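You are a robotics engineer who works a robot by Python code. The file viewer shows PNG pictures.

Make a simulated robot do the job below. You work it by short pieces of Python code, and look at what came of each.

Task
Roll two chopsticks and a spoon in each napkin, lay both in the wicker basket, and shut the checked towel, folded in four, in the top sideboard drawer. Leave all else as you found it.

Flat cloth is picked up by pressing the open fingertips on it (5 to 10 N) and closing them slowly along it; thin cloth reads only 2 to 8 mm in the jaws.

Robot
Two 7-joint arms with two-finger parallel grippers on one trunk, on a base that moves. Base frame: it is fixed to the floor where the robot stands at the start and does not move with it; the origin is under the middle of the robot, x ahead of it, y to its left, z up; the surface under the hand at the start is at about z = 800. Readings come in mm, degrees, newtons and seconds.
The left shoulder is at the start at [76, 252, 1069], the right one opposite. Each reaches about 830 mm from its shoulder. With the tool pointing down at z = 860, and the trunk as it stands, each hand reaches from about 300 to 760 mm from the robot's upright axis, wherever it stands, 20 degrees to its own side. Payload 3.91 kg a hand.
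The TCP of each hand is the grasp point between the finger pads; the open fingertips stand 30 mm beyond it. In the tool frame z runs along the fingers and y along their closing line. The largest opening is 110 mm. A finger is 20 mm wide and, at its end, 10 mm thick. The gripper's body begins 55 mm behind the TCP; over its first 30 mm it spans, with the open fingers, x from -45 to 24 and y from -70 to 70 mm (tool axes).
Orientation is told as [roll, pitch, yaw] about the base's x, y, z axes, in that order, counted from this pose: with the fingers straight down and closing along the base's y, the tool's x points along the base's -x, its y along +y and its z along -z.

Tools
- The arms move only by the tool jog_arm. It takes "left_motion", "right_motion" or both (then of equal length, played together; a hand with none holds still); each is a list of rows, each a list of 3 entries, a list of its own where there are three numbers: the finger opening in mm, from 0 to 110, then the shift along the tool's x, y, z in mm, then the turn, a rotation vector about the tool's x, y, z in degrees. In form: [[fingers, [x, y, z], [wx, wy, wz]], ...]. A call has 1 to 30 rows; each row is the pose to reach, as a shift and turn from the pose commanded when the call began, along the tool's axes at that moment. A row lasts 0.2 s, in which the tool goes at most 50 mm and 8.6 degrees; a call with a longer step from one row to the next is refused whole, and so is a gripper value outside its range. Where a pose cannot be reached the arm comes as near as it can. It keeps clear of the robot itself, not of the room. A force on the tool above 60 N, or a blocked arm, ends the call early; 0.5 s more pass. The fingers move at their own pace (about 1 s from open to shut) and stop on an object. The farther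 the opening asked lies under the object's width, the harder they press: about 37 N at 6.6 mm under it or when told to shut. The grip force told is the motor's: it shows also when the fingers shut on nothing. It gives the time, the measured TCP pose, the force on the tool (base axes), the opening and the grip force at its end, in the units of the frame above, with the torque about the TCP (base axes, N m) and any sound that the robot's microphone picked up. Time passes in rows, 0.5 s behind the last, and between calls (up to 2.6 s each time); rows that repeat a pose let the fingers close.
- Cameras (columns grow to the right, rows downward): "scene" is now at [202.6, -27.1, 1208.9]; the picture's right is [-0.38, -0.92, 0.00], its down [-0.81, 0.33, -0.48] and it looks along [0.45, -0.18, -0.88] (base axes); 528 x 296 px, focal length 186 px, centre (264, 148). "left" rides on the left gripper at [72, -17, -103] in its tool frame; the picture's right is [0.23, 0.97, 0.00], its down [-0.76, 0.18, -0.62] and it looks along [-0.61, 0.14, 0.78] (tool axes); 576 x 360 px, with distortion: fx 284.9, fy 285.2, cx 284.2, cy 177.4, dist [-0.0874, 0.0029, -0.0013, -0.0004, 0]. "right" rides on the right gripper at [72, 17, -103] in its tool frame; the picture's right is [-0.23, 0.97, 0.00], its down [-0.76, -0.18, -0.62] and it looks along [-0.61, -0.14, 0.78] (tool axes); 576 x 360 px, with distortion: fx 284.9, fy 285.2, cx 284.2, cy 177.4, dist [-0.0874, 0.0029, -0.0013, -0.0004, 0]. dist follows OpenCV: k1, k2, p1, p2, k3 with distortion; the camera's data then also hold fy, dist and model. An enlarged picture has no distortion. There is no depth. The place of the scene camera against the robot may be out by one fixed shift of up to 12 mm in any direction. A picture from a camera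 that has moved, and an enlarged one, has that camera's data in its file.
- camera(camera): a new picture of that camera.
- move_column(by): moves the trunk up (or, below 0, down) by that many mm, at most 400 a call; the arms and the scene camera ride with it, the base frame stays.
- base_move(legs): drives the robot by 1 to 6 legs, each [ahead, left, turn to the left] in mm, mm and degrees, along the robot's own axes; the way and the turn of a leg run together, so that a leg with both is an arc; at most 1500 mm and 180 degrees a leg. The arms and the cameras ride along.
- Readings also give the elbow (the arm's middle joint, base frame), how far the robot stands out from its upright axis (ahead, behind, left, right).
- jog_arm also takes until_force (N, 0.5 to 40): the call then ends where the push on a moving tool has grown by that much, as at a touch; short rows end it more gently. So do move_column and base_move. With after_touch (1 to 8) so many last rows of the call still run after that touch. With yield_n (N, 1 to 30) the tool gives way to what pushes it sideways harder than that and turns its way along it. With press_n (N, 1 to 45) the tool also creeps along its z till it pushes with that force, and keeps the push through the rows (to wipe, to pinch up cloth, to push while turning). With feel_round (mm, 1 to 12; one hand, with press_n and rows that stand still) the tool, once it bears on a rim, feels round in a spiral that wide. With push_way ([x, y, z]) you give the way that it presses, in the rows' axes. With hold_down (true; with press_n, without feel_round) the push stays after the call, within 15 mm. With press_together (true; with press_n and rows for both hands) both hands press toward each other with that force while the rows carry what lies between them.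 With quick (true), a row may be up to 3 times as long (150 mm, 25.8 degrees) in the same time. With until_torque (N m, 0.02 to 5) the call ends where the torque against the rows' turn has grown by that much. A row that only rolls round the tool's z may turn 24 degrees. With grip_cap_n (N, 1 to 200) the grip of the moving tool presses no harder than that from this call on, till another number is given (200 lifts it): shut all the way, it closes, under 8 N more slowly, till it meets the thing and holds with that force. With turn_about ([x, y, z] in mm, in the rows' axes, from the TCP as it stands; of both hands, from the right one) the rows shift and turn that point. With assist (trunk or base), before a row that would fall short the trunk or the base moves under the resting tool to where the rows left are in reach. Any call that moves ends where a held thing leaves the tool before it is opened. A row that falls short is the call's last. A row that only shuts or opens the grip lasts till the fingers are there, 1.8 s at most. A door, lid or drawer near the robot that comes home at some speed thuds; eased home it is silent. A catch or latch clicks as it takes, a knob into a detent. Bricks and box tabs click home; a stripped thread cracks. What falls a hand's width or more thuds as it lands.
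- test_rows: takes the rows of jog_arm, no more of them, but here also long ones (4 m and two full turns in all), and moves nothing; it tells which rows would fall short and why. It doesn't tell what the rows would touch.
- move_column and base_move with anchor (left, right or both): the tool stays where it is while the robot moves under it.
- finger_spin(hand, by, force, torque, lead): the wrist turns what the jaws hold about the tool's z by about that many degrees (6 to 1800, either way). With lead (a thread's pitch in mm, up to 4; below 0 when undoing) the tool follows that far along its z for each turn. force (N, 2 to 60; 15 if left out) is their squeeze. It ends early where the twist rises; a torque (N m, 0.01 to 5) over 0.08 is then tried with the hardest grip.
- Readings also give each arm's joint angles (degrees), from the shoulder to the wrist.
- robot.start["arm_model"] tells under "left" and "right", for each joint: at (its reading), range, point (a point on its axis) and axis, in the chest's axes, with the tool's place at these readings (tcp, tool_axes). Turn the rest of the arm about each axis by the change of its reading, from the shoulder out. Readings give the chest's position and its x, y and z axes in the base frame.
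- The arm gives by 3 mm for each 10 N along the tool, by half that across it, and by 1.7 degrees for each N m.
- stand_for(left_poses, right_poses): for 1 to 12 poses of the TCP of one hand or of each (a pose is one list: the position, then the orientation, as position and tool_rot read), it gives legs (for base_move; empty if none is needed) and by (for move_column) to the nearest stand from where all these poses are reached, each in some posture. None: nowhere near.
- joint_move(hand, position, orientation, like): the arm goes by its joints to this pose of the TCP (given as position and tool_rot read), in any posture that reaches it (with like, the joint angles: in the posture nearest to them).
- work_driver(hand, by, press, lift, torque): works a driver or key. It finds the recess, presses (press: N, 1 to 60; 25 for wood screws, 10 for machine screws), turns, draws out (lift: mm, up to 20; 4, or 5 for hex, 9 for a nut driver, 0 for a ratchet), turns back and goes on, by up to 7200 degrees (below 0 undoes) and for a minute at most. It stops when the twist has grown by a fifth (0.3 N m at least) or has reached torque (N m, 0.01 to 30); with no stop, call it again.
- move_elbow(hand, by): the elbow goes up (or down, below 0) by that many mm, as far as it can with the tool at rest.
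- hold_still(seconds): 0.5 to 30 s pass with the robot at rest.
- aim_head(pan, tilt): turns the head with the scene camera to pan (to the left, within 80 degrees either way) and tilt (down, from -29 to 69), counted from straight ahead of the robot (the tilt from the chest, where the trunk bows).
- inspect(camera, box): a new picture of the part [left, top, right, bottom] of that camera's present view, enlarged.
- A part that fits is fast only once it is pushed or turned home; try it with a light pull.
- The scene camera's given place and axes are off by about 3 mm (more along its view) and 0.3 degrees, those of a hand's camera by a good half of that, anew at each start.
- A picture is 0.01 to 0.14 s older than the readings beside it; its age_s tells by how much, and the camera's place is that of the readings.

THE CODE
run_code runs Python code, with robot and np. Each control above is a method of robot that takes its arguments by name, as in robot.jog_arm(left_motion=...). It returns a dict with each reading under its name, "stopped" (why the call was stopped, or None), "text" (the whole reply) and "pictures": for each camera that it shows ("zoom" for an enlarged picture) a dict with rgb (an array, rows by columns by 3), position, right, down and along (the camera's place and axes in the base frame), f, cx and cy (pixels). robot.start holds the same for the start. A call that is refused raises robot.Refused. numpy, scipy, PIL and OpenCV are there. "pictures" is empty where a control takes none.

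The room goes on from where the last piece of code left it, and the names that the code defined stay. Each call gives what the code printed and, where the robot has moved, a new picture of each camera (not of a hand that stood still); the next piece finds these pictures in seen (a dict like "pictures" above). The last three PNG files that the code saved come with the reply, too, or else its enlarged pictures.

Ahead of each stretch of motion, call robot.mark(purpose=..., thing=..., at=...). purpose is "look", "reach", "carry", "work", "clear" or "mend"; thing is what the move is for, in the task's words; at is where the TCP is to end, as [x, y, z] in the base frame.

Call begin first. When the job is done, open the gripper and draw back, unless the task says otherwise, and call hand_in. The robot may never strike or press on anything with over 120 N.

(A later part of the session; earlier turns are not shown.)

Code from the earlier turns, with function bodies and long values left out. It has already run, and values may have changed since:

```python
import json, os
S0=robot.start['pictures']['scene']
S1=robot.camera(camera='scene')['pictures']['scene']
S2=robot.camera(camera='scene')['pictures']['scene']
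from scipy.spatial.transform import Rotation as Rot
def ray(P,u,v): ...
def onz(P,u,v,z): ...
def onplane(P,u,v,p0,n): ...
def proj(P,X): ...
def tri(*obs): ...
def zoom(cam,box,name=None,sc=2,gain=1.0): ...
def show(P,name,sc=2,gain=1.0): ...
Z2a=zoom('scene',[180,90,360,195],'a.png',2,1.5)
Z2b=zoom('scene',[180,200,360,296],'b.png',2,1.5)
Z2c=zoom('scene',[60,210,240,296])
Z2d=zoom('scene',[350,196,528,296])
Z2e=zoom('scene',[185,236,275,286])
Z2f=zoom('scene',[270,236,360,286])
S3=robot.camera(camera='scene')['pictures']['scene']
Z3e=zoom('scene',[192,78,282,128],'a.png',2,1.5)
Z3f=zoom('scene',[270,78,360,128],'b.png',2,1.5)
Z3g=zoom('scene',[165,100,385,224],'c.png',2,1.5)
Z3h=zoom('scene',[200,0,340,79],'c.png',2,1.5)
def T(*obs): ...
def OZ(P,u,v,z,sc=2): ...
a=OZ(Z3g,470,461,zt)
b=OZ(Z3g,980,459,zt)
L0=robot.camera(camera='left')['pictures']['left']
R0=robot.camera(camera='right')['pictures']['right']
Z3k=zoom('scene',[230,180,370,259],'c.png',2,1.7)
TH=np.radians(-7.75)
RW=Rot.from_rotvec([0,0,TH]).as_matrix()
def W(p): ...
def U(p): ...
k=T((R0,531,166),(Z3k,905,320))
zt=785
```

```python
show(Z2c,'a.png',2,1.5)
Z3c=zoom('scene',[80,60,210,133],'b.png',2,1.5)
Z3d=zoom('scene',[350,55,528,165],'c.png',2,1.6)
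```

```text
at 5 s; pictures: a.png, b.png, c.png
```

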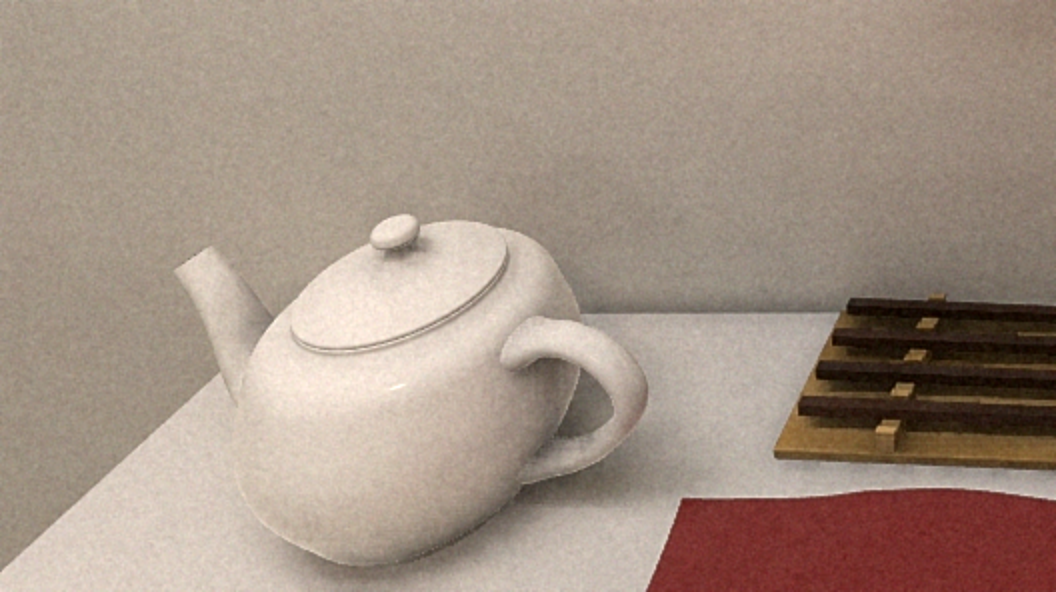

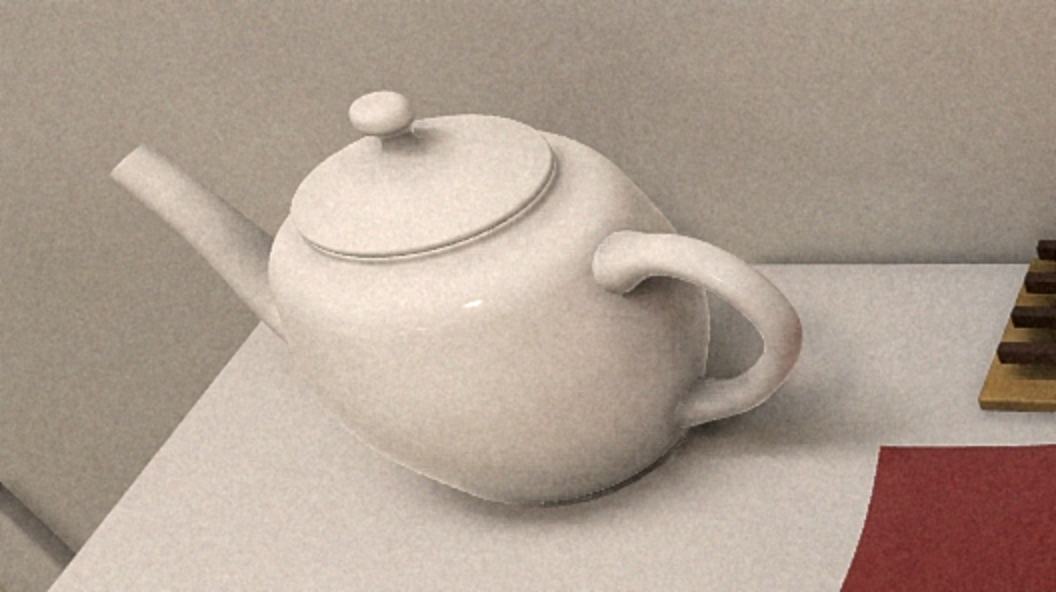

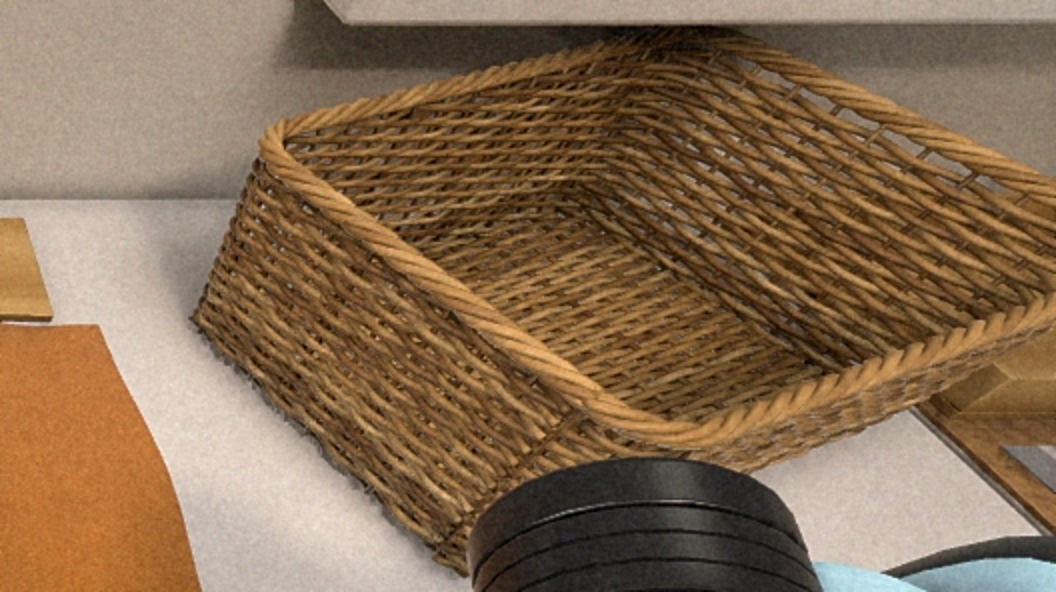

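```python
show(Z2d,'a.png',2,1.6);show(S0,'b.png',3,1.6)
```

```text
at 5 s; pictures: a.png, b.png
```

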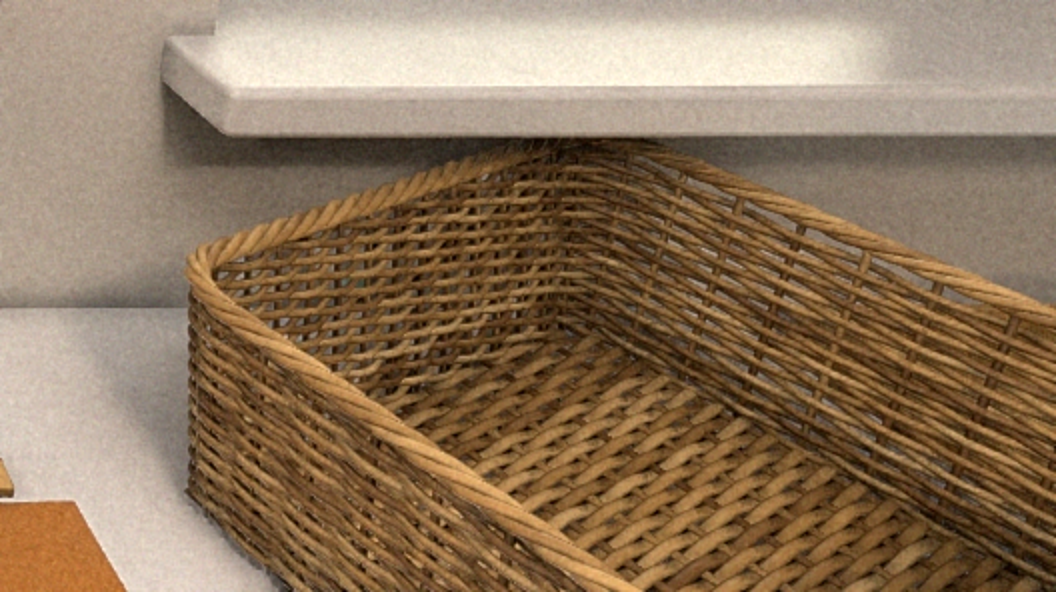

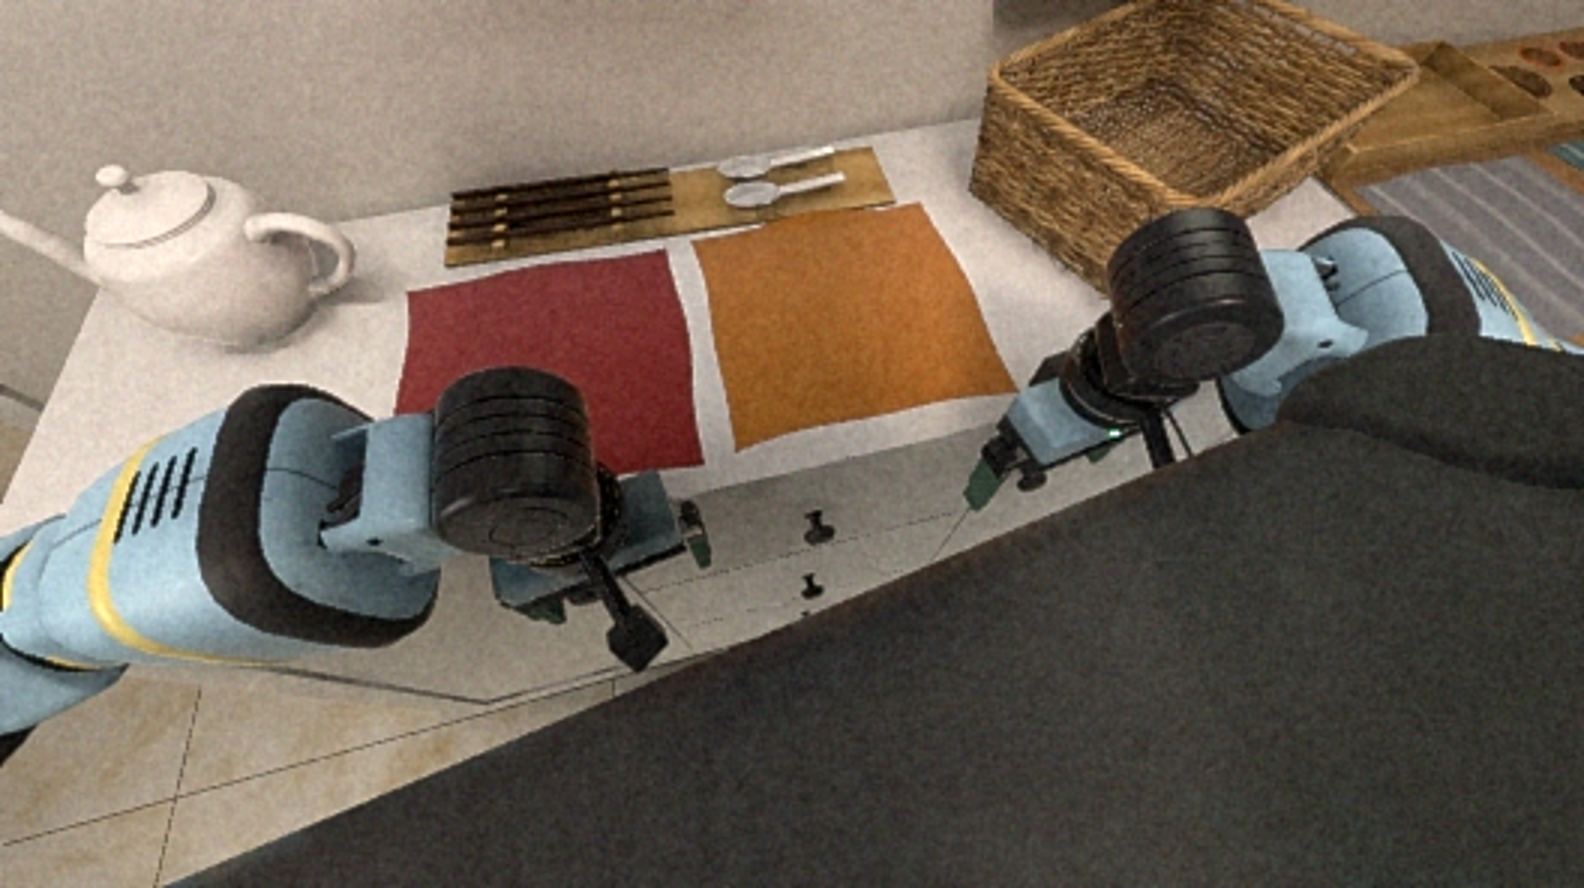

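```python
def TU(*o):
    k=T(*o);return U(k[0]),k[1]
print('lid knob',TU((Z2c,394,232),(Z3c,381,113)))
print('handle root',TU((Z2c,515,350),(Z3c,613,265)))
print('handle out',TU((Z2c,647,390),(Z3c,802,335)))
print('basket rim FL',TU((Z2d,197,262),(Z3d,270,140)),'foot',TU((Z2d,186,493),(Z3d,192,320)))
print('sill',TU((Z2d,232,88),(S3,1185*2/3,153*2/3)))
for zr in (910,920,930):
    print(zr,'rim',[U(OZ(Z3d,u,v,zr)) for u,v in[(268,140),(690,440),(700,30)]],U(OZ(S0,1415,70,zr,3)))
print('floor',[U(OZ(Z3d,u,v,790)) for u,v in[(192,320),(465,575),(575,190),(850,378)]])
AM=robot.start['arm_model']
def rd():
    return json.load(open('now.json'))
def fk(h,q,chest_p,chest_ax,allpts=False):
    m=AM[h];R=np.eye(3);t=np.zeros(3);pts=[]
    for i in range(7):
        p=np.array(m['point'][i]);a=np.array(m['axis'][i]);a=a/np.linalg.norm(a)
        pts.append(R@p+t)
        Ri=Rot.from_rotvec(a*np.radians(q[i]-m['at'][i])).as_matrix()
        t=R@(p-Ri@p)+t;R=R@Ri
    C=np.array(chest_ax).T
    tcp=C@(R@np.array(m['tcp'])+t)+chest_p
    Rt=C@R@np.array(m['tool_axes']).T
    if allpts: return tcp,Rt,[C@p+chest_p for p in pts]
    return tcp,Rt
s=robot.start
for h in('left','right'):
    a=fk(h,s[h+'_joint angles'],np.array(s['chest position']),s['chest axes'],True);print(a[0],a[1],np.array(a[2]).round(0))
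```

```text
lid knob (array([727.7, 418.9, 924.1]), [1.0, 1.0])
handle root (array([703.5, 349.2, 876.3]), [1.6, 1.6])
handle out (array([758.2, 319.6, 801.2]), [1.1, 1.1])
basket rim FL (array([ 741.9, -352.7,  890.1]), [1.2, 1.2]) foot (array([ 699.6, -335.1,  790.2]), [2.3, 2.3])
sill (array([ 792.8, -386. ,  959.7]), [6.4, 6.4])
910 rim [array([ 710.1, -330.5,  910. ]), array([ 491. , -418.8,  910. ]), array([ 829.3, -646.4,  910. ])] [ 612.6 -730.3  910. ]
920 rim [array([ 694.4, -319.3,  920. ]), array([ 482.2, -404.8,  920. ]), array([ 809.7, -625. ,  920. ])] [ 599.  -705.9  920. ]
930 rim [array([ 678.5, -308. ,  930. ]), array([ 473.4, -390.7,  930. ]), array([ 790. , -603.6,  930. ])] [ 585.3 -681.4  930. ]
floor [array([ 699. , -337.4,  790. ]), array([ 504.3, -410.9,  790. ]), array([ 835.5, -660.9,  790. ]), array([ 645.4, -716.3,  790. ])]
[361.531  59.678 786.149] [[-1.    -0.01  -0.002]
 [-0.01   1.     0.003]
 [ 0.002  0.003 -1.   ]] [[  76.  182. 1069.]
 [  76.  252. 1069.]
 [ 159.  294. 1033.]
 [ 365.  367.  948.]
 [ 383.  265.  950.]
 [ 362.   59.  976.]
 [ 362.   59.  921.]]
[ 317.373 -295.385  802.581] [[-1.    -0.004 -0.004]
 [-0.004  1.    -0.001]
 [ 0.004 -0.001 -1.   ]] [[  76. -182. 1069.]
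 [  76. -252. 1069.]
 [  89. -342. 1027.]
 [ 150. -545.  926.]
 [ 221. -473.  940.]
 [ 318. -295.  993.]
 [ 318. -295.  938.]]
at 5 s; pictures: none, as the robot has not moved
```

```python
from scipy.interpolate import PchipInterpolator
from scipy.spatial.transform import Slerp, RotationSpline
RT0=np.diag([-1.,1,-1])
def rpy2R(a): return Rot.from_euler('xyz',a,degrees=True).as_matrix()@RT0
def R2rpy(R): return Rot.from_matrix(R@RT0).as_euler('xyz',degrees=True)
def Rz(a): return Rot.from_euler('z',a,degrees=True).as_matrix()
def Ry(a): return Rot.from_euler('y',a,degrees=True).as_matrix()
def Rx(a): return Rot.from_euler('x',a,degrees=True).as_matrix()
# orientation in the table frame: yaw of closing line, lean (fingers toward the wall), spin about vertical
def ORI(yaw,lean=0,spin=0,side=0): return Rz(spin)@Ry(-lean)@Rx(side)@Rz(yaw)@RT0
ST={}
CMD={}
def upd(r,sync=()):
    for k,v in r.items():
        if k not in('pictures',): ST[k]=v
    for h in sync:
        CMD[h]=[RW.T@np.array(ST[h+'_position']),RW.T@rpy2R(ST[h+'_tool_rot']),CMD[h][2] if h in CMD else 110]
upd(robot.start,('left','right'))
def meas(h): return RW.T@np.array(ST[h+'_position']),RW.T@rpy2R(ST[h+'_tool_rot'])
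def tip(h):
    p,R=meas(h);return (p+30*R[:,2]).round(1)
def TP(tippos,R,g): # waypoint from fingertip position
    return (np.array(tippos,float)-30*R[:,2],R,g)
def dense(h,wps,n=400):
    P=[CMD[h][0]]+[np.array(w[0],float) for w in wps];Rs=[CMD[h][1]]+[w[1] for w in wps];G=[CMD[h][2]]+[w[2] for w in wps]
    d=[0]
    for i in range(1,len(P)):
        ang=np.degrees(Rot.from_matrix(Rs[i-1].T@Rs[i]).magnitude())
        d.append(d[-1]+max(np.linalg.norm(P[i]-P[i-1]),ang*5,1.0))
    d=np.array(d);s=np.linspace(0,d[-1],n)
    pp=PchipInterpolator(d,np.array(P))(s) if len(P)>2 else P[0]+np.outer(s/d[-1],P[1]-P[0])
    rr=Slerp(d,Rot.from_matrix(np.array(Rs)))(s);gg=np.interp(s,d,G)
    c=np.r_[0,np.cumsum(np.maximum(np.linalg.norm(np.diff(pp,axis=0),axis=1),np.degrees((rr[:-1].inv()*rr[1:]).magnitude())*5.6)+1e-6)]
    return pp,rr,gg,c
def prof(N):
    w=np.ones(N)
    if N>=4: w[0]=.55;w[-1]=.45
    if N>=7: w[-2]=.8
    return np.cumsum(w)/w.sum(),1/w.sum()
def plan(left=None,right=None,step=45,N=None,hold=0):
    D={h:dense(h,w) for h,w in(('left',left),('right',right)) if w}
    L=max(d[3][-1] for d in D.values())
    if N is None:
        N=1
        while prof(N)[1]*L>step: N+=1
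    out={}
    for h,(pp,rr,gg,c) in D.items():
        idx=np.minimum(np.searchsorted(c,prof(N)[0]*c[-1]-1e-9),len(c)-1);idx[-1]=len(c)-1
        ps=[(pp[i],rr[int(i)].as_matrix(),float(gg[i])) for i in idx]
        out[h]=ps+[ps[-1]]*hold
    return out
def torows(h,ps):
    p0,R0,_=CMD[h]
    return [[round(float(g),1),[round(float(x),2) for x in R0.T@(p-p0)],[round(float(x),2) for x in np.degrees(Rot.from_matrix(R0.T@R).as_rotvec())]] for p,R,g in ps]
def rep(hs=('left','right')):
    for h in hs:
        p,R=meas(h)
        print(f"{h}: tip {tip(h)} dcmd {(p-CMD[h][0]).round(1)} F {U(ST[h+'_ft_force'])} w {ST[h+'_gripper_width']} g {ST[h+'_grasp_force']} elbow {U(ST[h+'_elbow'])} q {ST[h+'_joint angles']}")
    print('t',ST['time_s'],'stopped',ST['stopped'],'chest',ST['chest position'])
def extra(r):
    ex=[l for l in r['text'].split('\n') if not any(l.startswith(k) for k in('time_s','left_','right_','trunk travel','robot x','stands out','chest ','head pan'))]
    if ex: print('  >>',' | '.join(ex))
def run(pl,quiet=False,**kw):
    n=len(next(iter(pl.values())))
    for a in range(0,n,30):
        sub={h:ps[a:a+30] for h,ps in pl.items()}
        r=robot.jog_arm(**{h+'_motion':torows(h,ps) for h,ps in sub.items()},**kw)
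        for h,ps in sub.items(): CMD[h]=list(ps[-1])
        free=r['stopped'] or any(k in kw for k in('press_n','yield_n','until_force'))
        upd(r,tuple(sub) if free else ())
        extra(r)
        if r['stopped']: break
    if not quiet: rep(tuple(pl))
    return r
def go(left=None,right=None,step=45,N=None,hold=0,quiet=False,**kw): return run(plan(left,right,step,N,hold),quiet,**kw)
def test(left=None,right=None,step=45):
    pl=plan(left,right,step)
    n=len(next(iter(pl.values())))
    if n>30: pl=plan(left,right,N=30)
    r=robot.test_rows(**{h+'_motion':torows(h,ps) for h,ps in pl.items()});print(n,'rows:',r['text']);return r
def mark(purpose,thing,p): robot.mark(purpose=purpose,thing=thing,at=[round(float(x)) for x in W(p)])
OL=ORI(-90,30,-4);OR=ORI(90,30,-4)
pl0,Rl0,_=CMD['left'];pr0,Rr0,_=CMD['right']
print(pl0,pr0)
wl=[(pl0+[5,3,75],Rl0,100),TP([500,125,880],ORI(-45,12),60),TP([715,135,860],OL,20)]
wr=[(pr0+[5,3,65],Rr0,100),TP([500,-215,880],ORI(45,12),60),TP([690,-185,865],OR,30)]
r=test(wl,wr);print(r.keys())
r=test(wl+[TP([825,135,790],ORI(-90,35,-4),20)],wr+[TP([775,-185,795],OR,30)])
```

```text
[349.855 108.57  785.7  ] [ 354.097 -249.63   802.4  ]
17 rows: right hand would fall short: row 1, 2, 3 (row 1: joint 4 at its end (1 is at the shoulder); short by 10.0 mm and 0.0 degrees; another posture of the arm reaches the last pose; with assist the robot looks for a place from which the rows are in reach)
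dict_keys(['stopped', 'text', 'right hand would fall short', 'pictures'])
20 rows: left hand would fall short: row 19, 20 (row 19: the arm is stretched; short by 26.0 mm and 1.0 degrees; the last pose is in reach with the trunk moved by -150.0 mm; with assist the robot looks for a place from which the rows are in reach)
right hand would fall short: row 1, 2, 3 (row 1: joint 4 at its end (1 is at the shoulder); short by 10.0 mm and 0.0 degrees; another posture of the arm reaches the last pose; with assist the robot looks for a place from which the rows are in reach)
at 5 s; pictures: scene
```

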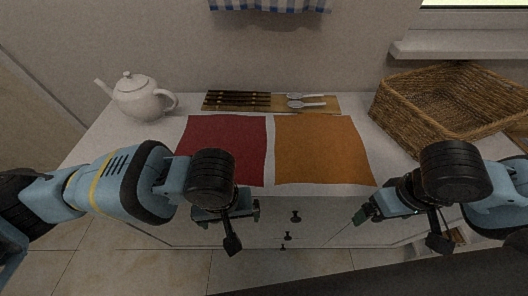

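```python
wl=[(pl0+[8,0,55],Rl0,100),TP([450,90,860],ORI(-25,8),70),TP([565,70,890],ORI(-82,22),30)]
wr=[(pr0+[17,0,32],Rr0,100),TP([450,-235,850],ORI(28,8),70),TP([565,-215,890],ORI(96,22),30)]
r=test(wl,wr)
def SP(tp,R):
    p=np.array(tp,float)-30*R[:,2];return [float(x) for x in W(p)]+[float(x) for x in R2rpy(RW@R)]
r=robot.stand_for(left_poses=[SP([770,135,792],OL),SP([685,215,782],ORI(-90)),SP([450,215,782],ORI(-90))],right_poses=[SP([722,-165,792],OR),SP([685,85,782],ORI(90)),SP([450,85,782],ORI(90))])
print(r['text'])
```

```text
14 rows: every row is in reach
legs: [[75.0, 0.0, 0.0]]
by: -200.0
at 5 s; pictures: scene
```

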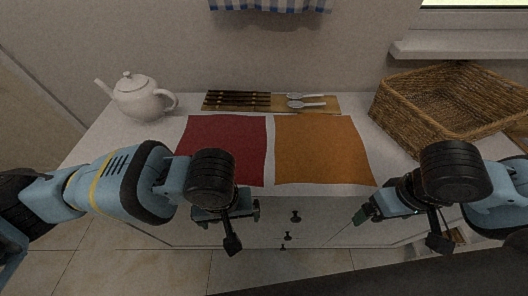

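```python
mark('reach','chopsticks and spoon',wl[-1][0])
r=go(wl,wr)
print(ST['stands out'])
```

```text
>> left joints allow a turn about the tool's z of: [160.0, -200.0] | right joints allow a turn about the tool's z of: [210.0, -140.0]
left: tip [565.2  69.6 890.3] dcmd [ 0.2 -0.3  0.3] F [ 0.6 -0.   1.4] w 29.1 g 0.0 elbow [ 361.7  354.  1077.1] q [123.0, 13.7, -87.0, 93.9, 70.4, -86.3, -9.4]
right: tip [ 564.6 -214.9  889.9] dcmd [-0.4  0.1 -0.1] F [-0.2  0.2 -0.5] w 31.4 g 0.1 elbow [ 338.7 -472.6 1001. ] q [98.4, 56.1, -56.6, 119.6, 64.9, -98.2, -34.1]
t 8.1 stopped None chest [59.1, -0.2, 1079.1]
[590.0, 310.0, 360.0, 590.0]
at 8 s; pictures: scene, right, left
```

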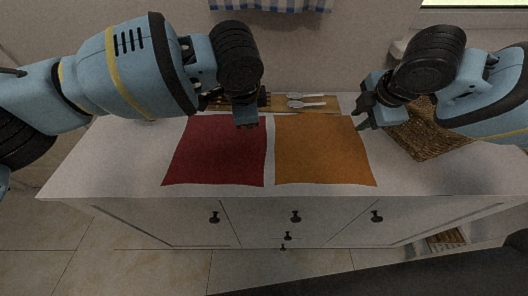

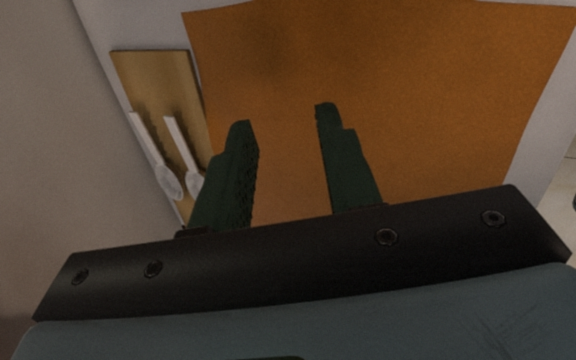

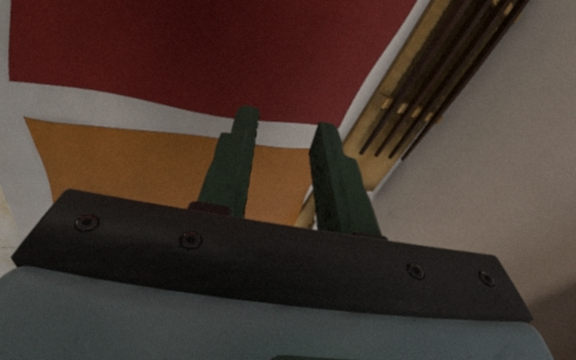

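```python
L1=seen['left'];R1=seen['right'];S4=seen['scene']
ZL1=zoom('left',[300,0,576,200],'a.png',2,2.0)
ZR1=zoom('right',[80,0,380,220],'b.png',2,1.7)
Z4g=zoom('scene',[155,95,385,224],'c.png',2,1.5)
print(ZL1['rgb'].shape,ZR1['rgb'].shape)
```

```text
(358, 576, 3) (358, 576, 3)
at 8 s; pictures: a.png, b.png, c.png
```

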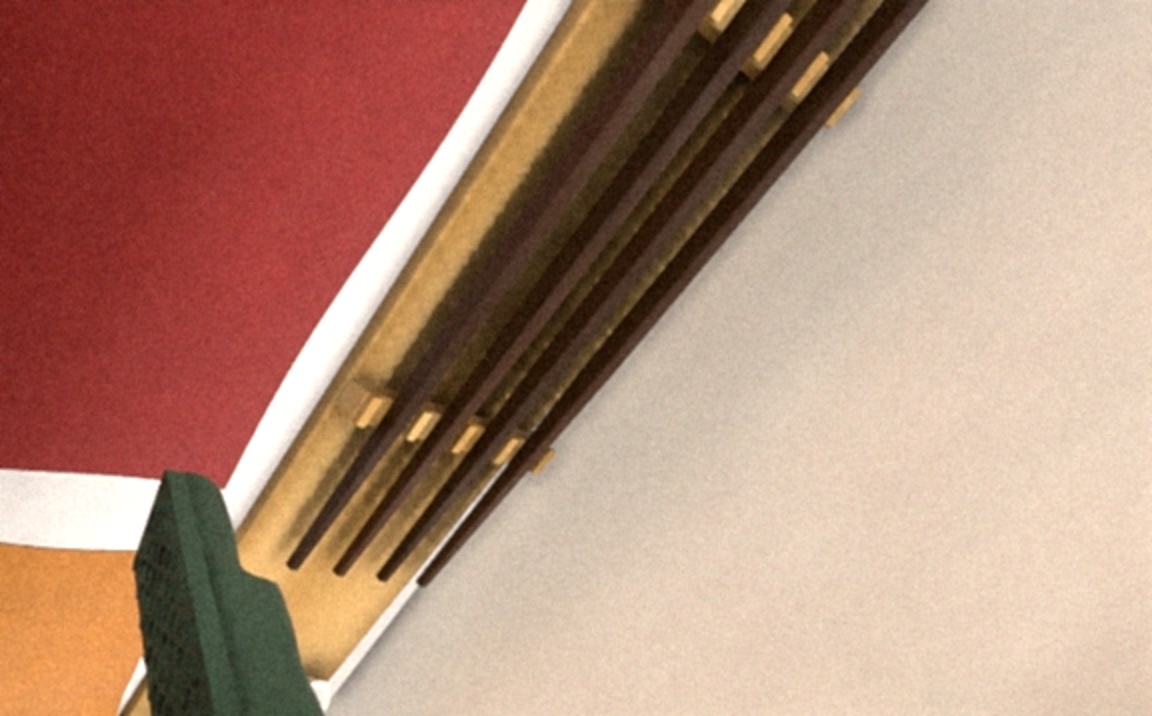

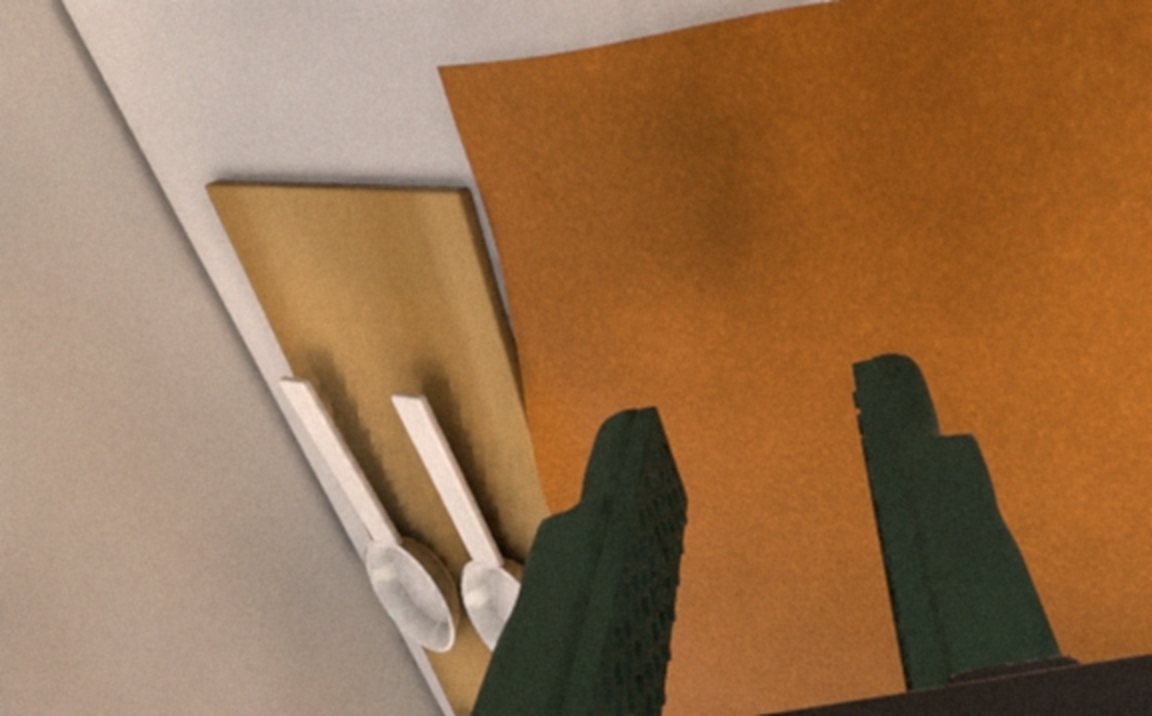

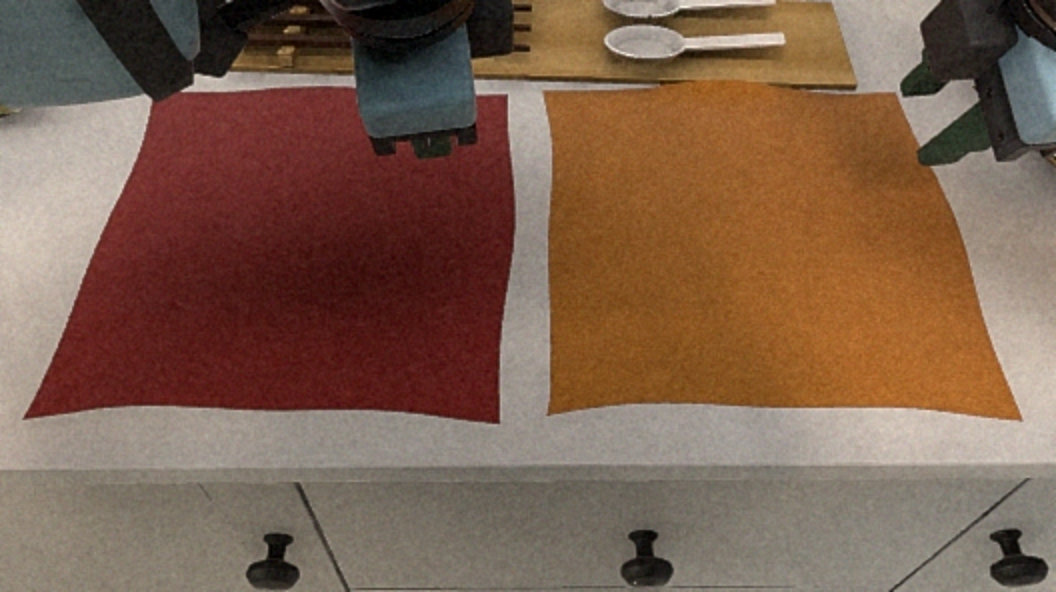

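```python
from scipy.optimize import least_squares
def h2(P,u,v): return (P,(u-.5)/2,(v-.5)/2)
OBS={
'or_fr':[('r',h2(ZR1,439,67)),('s',h2(Z3f,941,440)),('s',h2(Z4g,896,93))],
'b_fr':[('r',h2(ZR1,206,186)),('s',h2(Z3f,777,208)),('s',h2(Z2f,823,200))],
'b_nr':[('r',h2(ZR1,462,194)),('s',h2(Z3f,841,422)),('s',h2(Z2f,962,502))],
'sp1':[('r',h2(ZR1,418,399)),('s',h2(Z3f,657,313)),('s',h2(Z2f,724,358))],
'sp2':[('r',h2(ZR1,301,381)),('s',h2(Z3f,632,210)),('s',h2(Z2f,670,216))],
't1':[('l',h2(ZL1,293,567)),('s',h2(Z3e,921,327)),('s',h2(Z2e,1003,372))],
't2':[('l',h2(ZL1,341,573)),('s',h2(Z3e,923,275)),('s',h2(Z2e,1004,297))],
't3':[('l',h2(ZL1,384,578)),('s',h2(Z3e,925,225)),('s',h2(Z2e,1004,229))],
't4':[('l',h2(ZL1,423,583)),('s',h2(Z3e,927,176)),('s',h2(Z2e,1005,166))],
'red_nr':[('l',(L1,9,81)),('s',h2(Z4g,499,423))],
'or_nl':[('l',(L1,24,117)),('s',h2(Z4g,548,415))],
'knob':[('l',h2(L0,122,80)),('r',h2(R0,977,172)),('s',h2(Z3k,497,296))],
'knobf':[('l',h2(L0,125,136)),('r',h2(R0,962,217)),('s',h2(Z3k,491,238))],
'drlr':[('r',h2(R0,531,166)),('s',h2(Z3k,905,320))],
}
def corr(P,x):
    Q=dict(P);Q['position']=np.array(P['position'])+x[:3]
    B=np.array([P['right'],P['down'],P['along']]).T
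    B=B@Rot.from_rotvec(np.radians(x[3:6])).as_matrix()
    Q['right'],Q['down'],Q['along']=B.T;return Q
names=list(OBS)
X0=np.array([tri(*[o for _,o in OBS[n]])[0] for n in names])
def res(x):
    cs=dict(s=x[0:6],l=x[6:12],r=x[12:18]);X=x[18:].reshape(-1,3);out=[]
    for n,Xi in zip(names,X):
        for c,(P,u,v) in OBS[n]:
            o,d=ray(corr(P,cs[c]),u,v);e=Xi-o;e=e-d*(e@d);out+=list(e/0.7)
    out+=list(x[0:3]/8)+list(x[3:6]/.3)+list(x[6:9]/2.5)+list(x[9:12]/.3)+list(x[12:15]/2.5)+list(x[15:18]/.3)
    i=names.index
    out+=[(X[i('or_fr'),2]-X[i('red_nr'),2])/.7,(X[i('or_nl'),2]-X[i('red_nr'),2])/.7,(X[i('t1'),2]-X[i('t4'),2])/.5,(X[i('b_fr'),2]-X[i('b_nr'),2])/.5]
    return np.array(out)
sol=least_squares(res,np.r_[np.zeros(18),X0.ravel()]);x=sol.x
print(sol.cost,x[:18].reshape(3,6))
for n,Xi in zip(names,x[18:].reshape(-1,3)): print(n,U(Xi))
CS=x[:6];CL=x[6:12];CR=x[12:18]
```

```text
9.081219329336303 [[-8.353 13.779  9.823  0.028  0.186 -0.281]
 [ 0.154 -0.963  0.626  0.253 -0.152  0.252]
 [ 0.662 -0.382 -1.586  0.068 -0.114  0.017]]
or_fr [ 686.  -266.6  801.1]
b_fr [ 788.3 -241.7  806.6]
b_nr [ 687.9 -236.4  806.4]
sp1 [ 711.6 -182.6  826.8]
sp2 [ 760.8 -185.3  826.2]
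t1 [722.4   4.  811.6]
t2 [747.4   3.  811.8]
t3 [773.3   1.8 810.8]
t4 [797.1   0.8 811.5]
red_nr [418.9  28.3 801.3]
or_nl [423.9   1.7 801.2]
knob [382.8 -68.  660.9]
knobf [406.  -68.  660.5]
drlr [ 406.5 -280.8  546.4]
at 8 s; pictures: none, as the robot has not moved
```

```python
def drive(u,v,hd=-7.75,**kw):
    x,y,h=ST['robot x, y, heading'];tg=W([u,v,0])[:2]-[x,y];dh=hd-h
    a=np.radians(h+dh/2);b=np.array([[np.cos(a),np.sin(a)],[-np.sin(a),np.cos(a)]])@tg
    r=robot.base_move(legs=[[round(float(b[0]),1),round(float(b[1]),1),round(float(dh),2)]],**kw)
    upd(r,('left','right'));extra(r);x,y,h=ST['robot x, y, heading'];print('base',U([x,y,0]),h,ST['stands out']);rep();return r
mark('reach','chopsticks',[585,148,917])
r=drive(25,155)
```

```text
base [ 24.4 155.2   0. ] -7.8 [590.0, 310.0, 360.0, 590.0]
left: tip [592.5 150.7 890.3] dcmd [0. 0. 0.] F [0.3 0.  1.6] w 29.1 g 0.0 elbow [ 428.8  460.  1077. ] q [123.0, 13.7, -87.0, 93.9, 70.4, -86.3, -9.4]
right: tip [ 554.2 -131.5  890. ] dcmd [0. 0. 0.] F [-0.   0.3 -0.4] w 31.4 g 0.1 elbow [ 296.6 -356.2 1000.9] q [98.4, 56.1, -56.6, 119.6, 64.9, -98.2, -34.1]
t 10.2 stopped None chest [102.5, 144.4, 1079.2]
at 10 s; pictures: scene, right, left
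```

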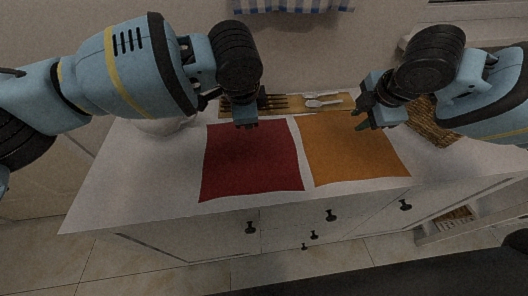

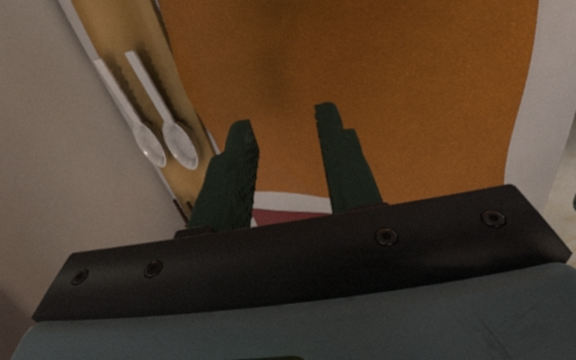

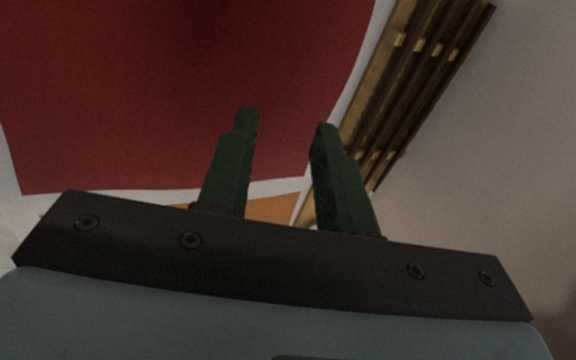

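```python
L2=seen['left'];R2=seen['right'];S5=seen['scene']
ZL2=zoom('left',[280,0,576,210],'a.png',2,2.0)
ZR2=zoom('right',[50,30,330,230],'b.png',2,1.7)
Z5=zoom('scene',[190,80,370,210],'c.png',2,1.5)
```

```text
at 10 s; pictures: a.png, b.png, c.png
```

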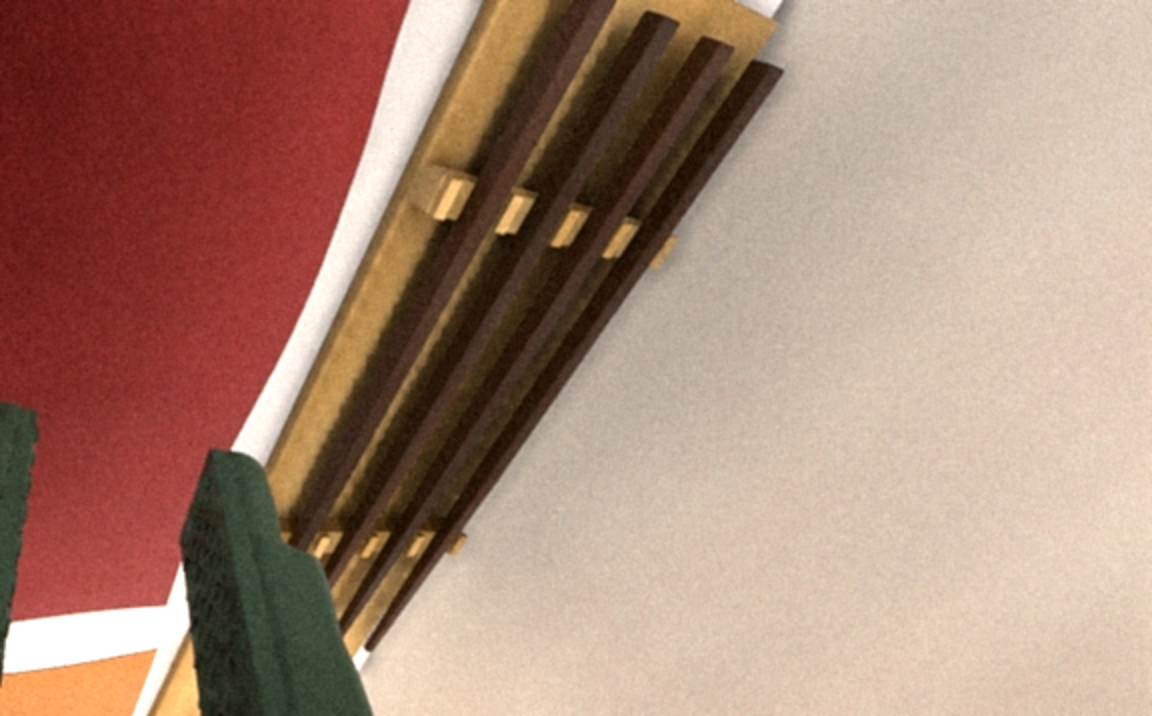

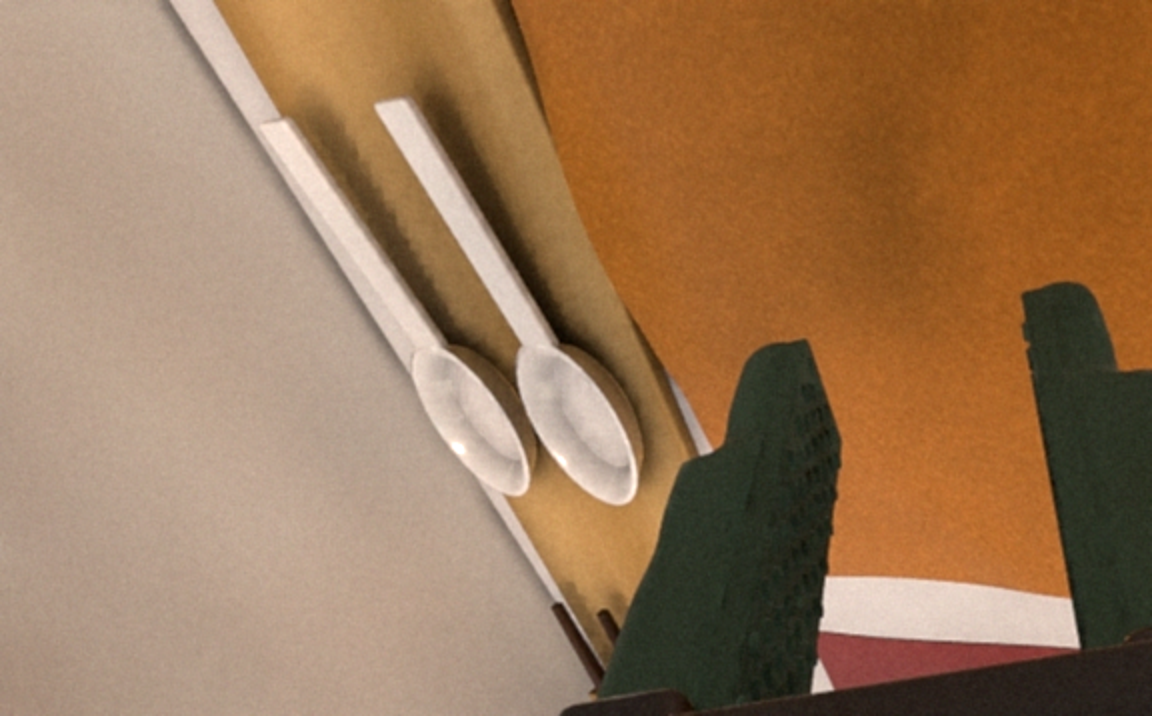

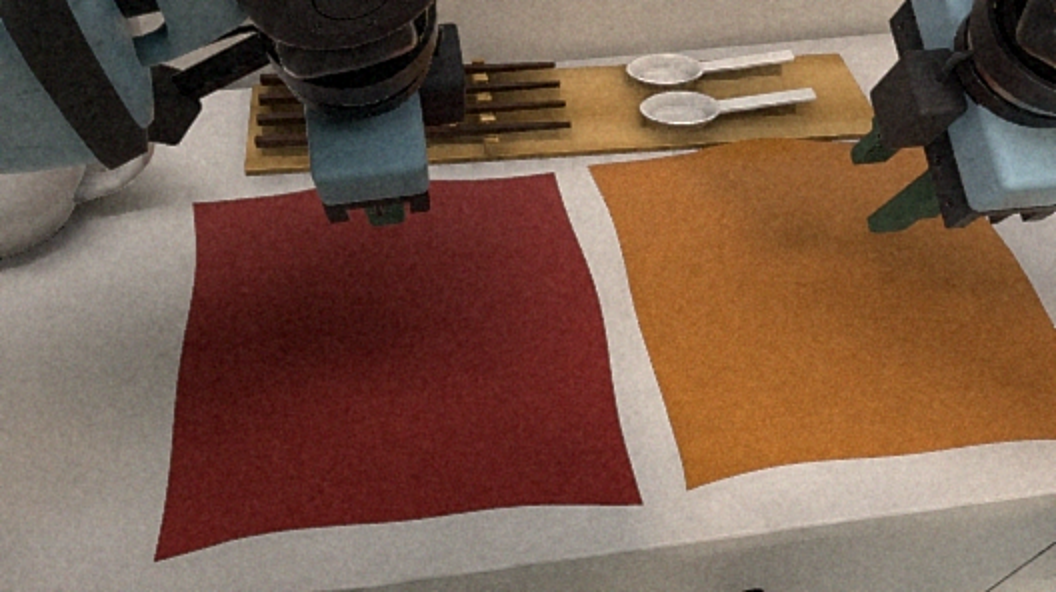

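```python
for P in (S0,S1,S2,S3,S4,Z2a,Z2b,Z2c,Z2d,Z2e,Z2f,Z3c,Z3d,Z3e,Z3f,Z3g,Z3h,Z3k,Z4g): P['hd']=-0.2
def corr(P,x):
    Q=dict(P);Q['position']=np.array(P['position'])+Rz(P.get('hd',-7.8))@x[:3]
    B=np.array([P['right'],P['down'],P['along']]).T
    B=B@Rot.from_rotvec(np.radians(x[3:6])).as_matrix()
    Q['right'],Q['down'],Q['along']=B.T;return Q
OBS['sp1']+=[('r',h2(ZR2,406,100)),('s',h2(Z5,817,99))]
OBS['sp2']+=[('r',h2(ZR2,284,121)),('s',h2(Z5,795,60))]
OBS['sp1f']=[('r',h2(ZR2,375,105)),('r',h2(ZR1,392,397)),('s',h2(Z3f,652,288)),('s',h2(Z2f,711,321))]
OBS['sp2f']=[('r',h2(ZR2,260,125)),('r',h2(ZR1,280,380)),('s',h2(Z3f,626,186)),('s',h2(Z2f,658,184))]
OBS['n1']=[('r',h2(ZR2,538,346)),('r',h2(ZR1,483,563)),('s',h2(Z3f,401,314)),('s',h2(Z2f,442,353))]
OBS['n2']=[('r',h2(ZR2,430,348)),('r',h2(ZR1,384,542)),('s',h2(Z3f,388,212)),('s',h2(Z2f,411,214))]
OBS['bt1']=[('r',h2(ZR2,624,503)),('s',h2(Z3f,196,305)),('s',h2(Z2f,214,340)),('s',h2(Z5,640,110))]
OBS['t1']+=[('s',h2(Z5,570,124))];OBS['t2']+=[('s',h2(Z5,565,104))]
OBS['t3']+=[('s',h2(Z5,560,84)),('r',h2(ZR2,604,613))];OBS['t4']+=[('s',h2(Z5,555,65)),('r',h2(ZR2,557,605)),('l',h2(ZL2,369,649))]
OBS['b2f']=[('l',h2(ZL2,679,22)),('s',h2(Z3e,154,235)),('s',h2(Z2e,172,244))]
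OBS['b3f']=[('l',h2(ZL2,734,47)),('s',h2(Z3e,173,186)),('s',h2(Z2e,204,179))]
OBS['b4f']=[('l',h2(ZL2,783,71)),('s',h2(Z3e,191,139)),('s',h2(Z2e,235,118))]
OBS['red_nr']+=[('s',h2(Z5,642,505)),('l',(L2,21,194))];OBS['or_nl']+=[('s',h2(Z5,687,490))]
OBS['red_fr']=[('s',h2(Z5,555,173)),('s',h2(Z3e,864,444)),('s',h2(Z2e,940,531))]
OBS['red_fl']=[('s',h2(Z5,193,203)),('s',h2(Z3g,115,72))]
OBS['red_nl']=[('s',h2(Z5,155,560)),('s',h2(Z4g,24,419))]
OBS['or_fl']=[('s',h2(Z5,588,166)),('s',h2(Z3f,38,435)),('s',h2(Z2f,44,517))]
names=list(OBS)
X0=np.array([tri(*[o for _,o in OBS[n]])[0] for n in names])
sol=least_squares(res,np.r_[np.zeros(18),X0.ravel()],loss='soft_l1');x=sol.x
print(sol.cost,x[:18].reshape(3,6))
PT={n:U(Xi) for n,Xi in zip(names,x[18:].reshape(-1,3))}
for n in names: print(n,PT[n])
CS=x[:6];CL=x[6:12];CR=x[12:18]
def SZ(P,u,v,z,sc=2,c=None): return U(OZ(corr(P,CS if c is None else c),u,v,z,sc))
zt=PT['red_nr'][2]-1
print('wall',SZ(Z3e,0,173,zt),SZ(Z3f,1050,166,zt),'front',SZ(Z3g,470,461,zt))
print('wall by R',SZ(ZR2,170,0,zt,2,CR),SZ(ZR2,552,600,zt,2,CR))
```

```text
33.21914784977332 [[-8.857 13.657 15.036 -0.352  0.123 -0.295]
 [-2.259 -1.472  1.387  0.072 -0.181  0.549]
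 [-0.329  1.631 -2.933  0.282 -0.411  0.076]]
or_fr [ 683.9 -266.5  802.1]
b_fr [ 786.3 -241.8  807.1]
b_nr [ 686.  -236.6  807.1]
sp1 [ 709.8 -183.   827.1]
sp2 [ 759.3 -185.7  826.3]
t1 [714.4   5.  818. ]
t2 [739.9   3.6 817. ]
t3 [762.5   3.  818.1]
t4 [786.8   1.5 818.1]
red_nr [417.   28.8 802.1]
or_nl [421.9   1.9 802.2]
knob [380.4 -68.5 660.5]
knobf [403.5 -68.6 660. ]
drlr [ 401.5 -279.7  551.2]
sp1f [ 720.7 -183.4  827.8]
sp2f [ 770.2 -185.8  826.7]
n1 [ 719.6 -111.5  819.3]
n2 [ 767.3 -113.8  819.5]
bt1 [722.7 -51.  819.1]
b2f [752.5 236.  821.5]
b3f [777.6 235.1 821. ]
b4f [802.2 233.8 820.9]
red_fr [683.4  21.7 800.5]
red_fl [685.8 285.1 800.5]
red_nl [420.4 291.  801.7]
or_fl [687.2  -4.2 800.7]
wall [810.1 301.9 801.1] [ 816.8 -340.9  801.1] front [392.8  31.  801.1]
wall by R [ 815.7 -221.5  801.1] [814.4  16.1 801.1]
at 10 s; pictures: none, as the robot has not moved
```

```python
OC=ORI(-90,25,-2.2);OS=ORI(90,10,-2.5)
c1=np.array([719.5,130,813.]);s1=np.array([718.5,-128,814.])
wl=[TP(c1-32*OC[:,2],OC,19)]
wr=[TP(s1-42*OS[:,2],OS,28)]
r=test(wl,wr)
if 'short' not in r['text']:
    mark('reach','chopstick',wl[-1][0]);r=go(wl,wr,step=40)
    L3=robot.camera(camera='left')['pictures']['left'];R3=robot.camera(camera='right')['pictures']['right']
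    ZL3=zoom('left',[160,0,440,240],'a.png',2,2.0);ZR3=zoom('right',[140,0,440,240],'b.png',2,1.7)
```

```text
5 rows: every row is in reach
  >> left joints allow a turn about the tool's z of: [140.0, -230.0] | right joints allow a turn about the tool's z of: [280.0, -110.0]
left: tip [706.6 131.6 841.6] dcmd [ 0.7  0.9 -0.4] F [0.9 0.  1.7] w 19.0 g 0.0 elbow [ 431.6  382.5 1049. ] q [118.5, 0.5, -89.3, 59.8, 65.4, -76.0, -29.9]
right: tip [ 711.  -126.9  855.6] dcmd [-0.2  0.8  0.2] F [0.1 0.  0. ] w 28.3 g 0.0 elbow [ 394.3 -242.1 1008.9] q [107.6, 30.7, -60.6, 64.3, 63.9, -95.2, -60.6]
t 11.9 stopped None chest [102.9, 144.7, 1079.3]
at 12 s; pictures: scene, right, left, a.png, b.png
```

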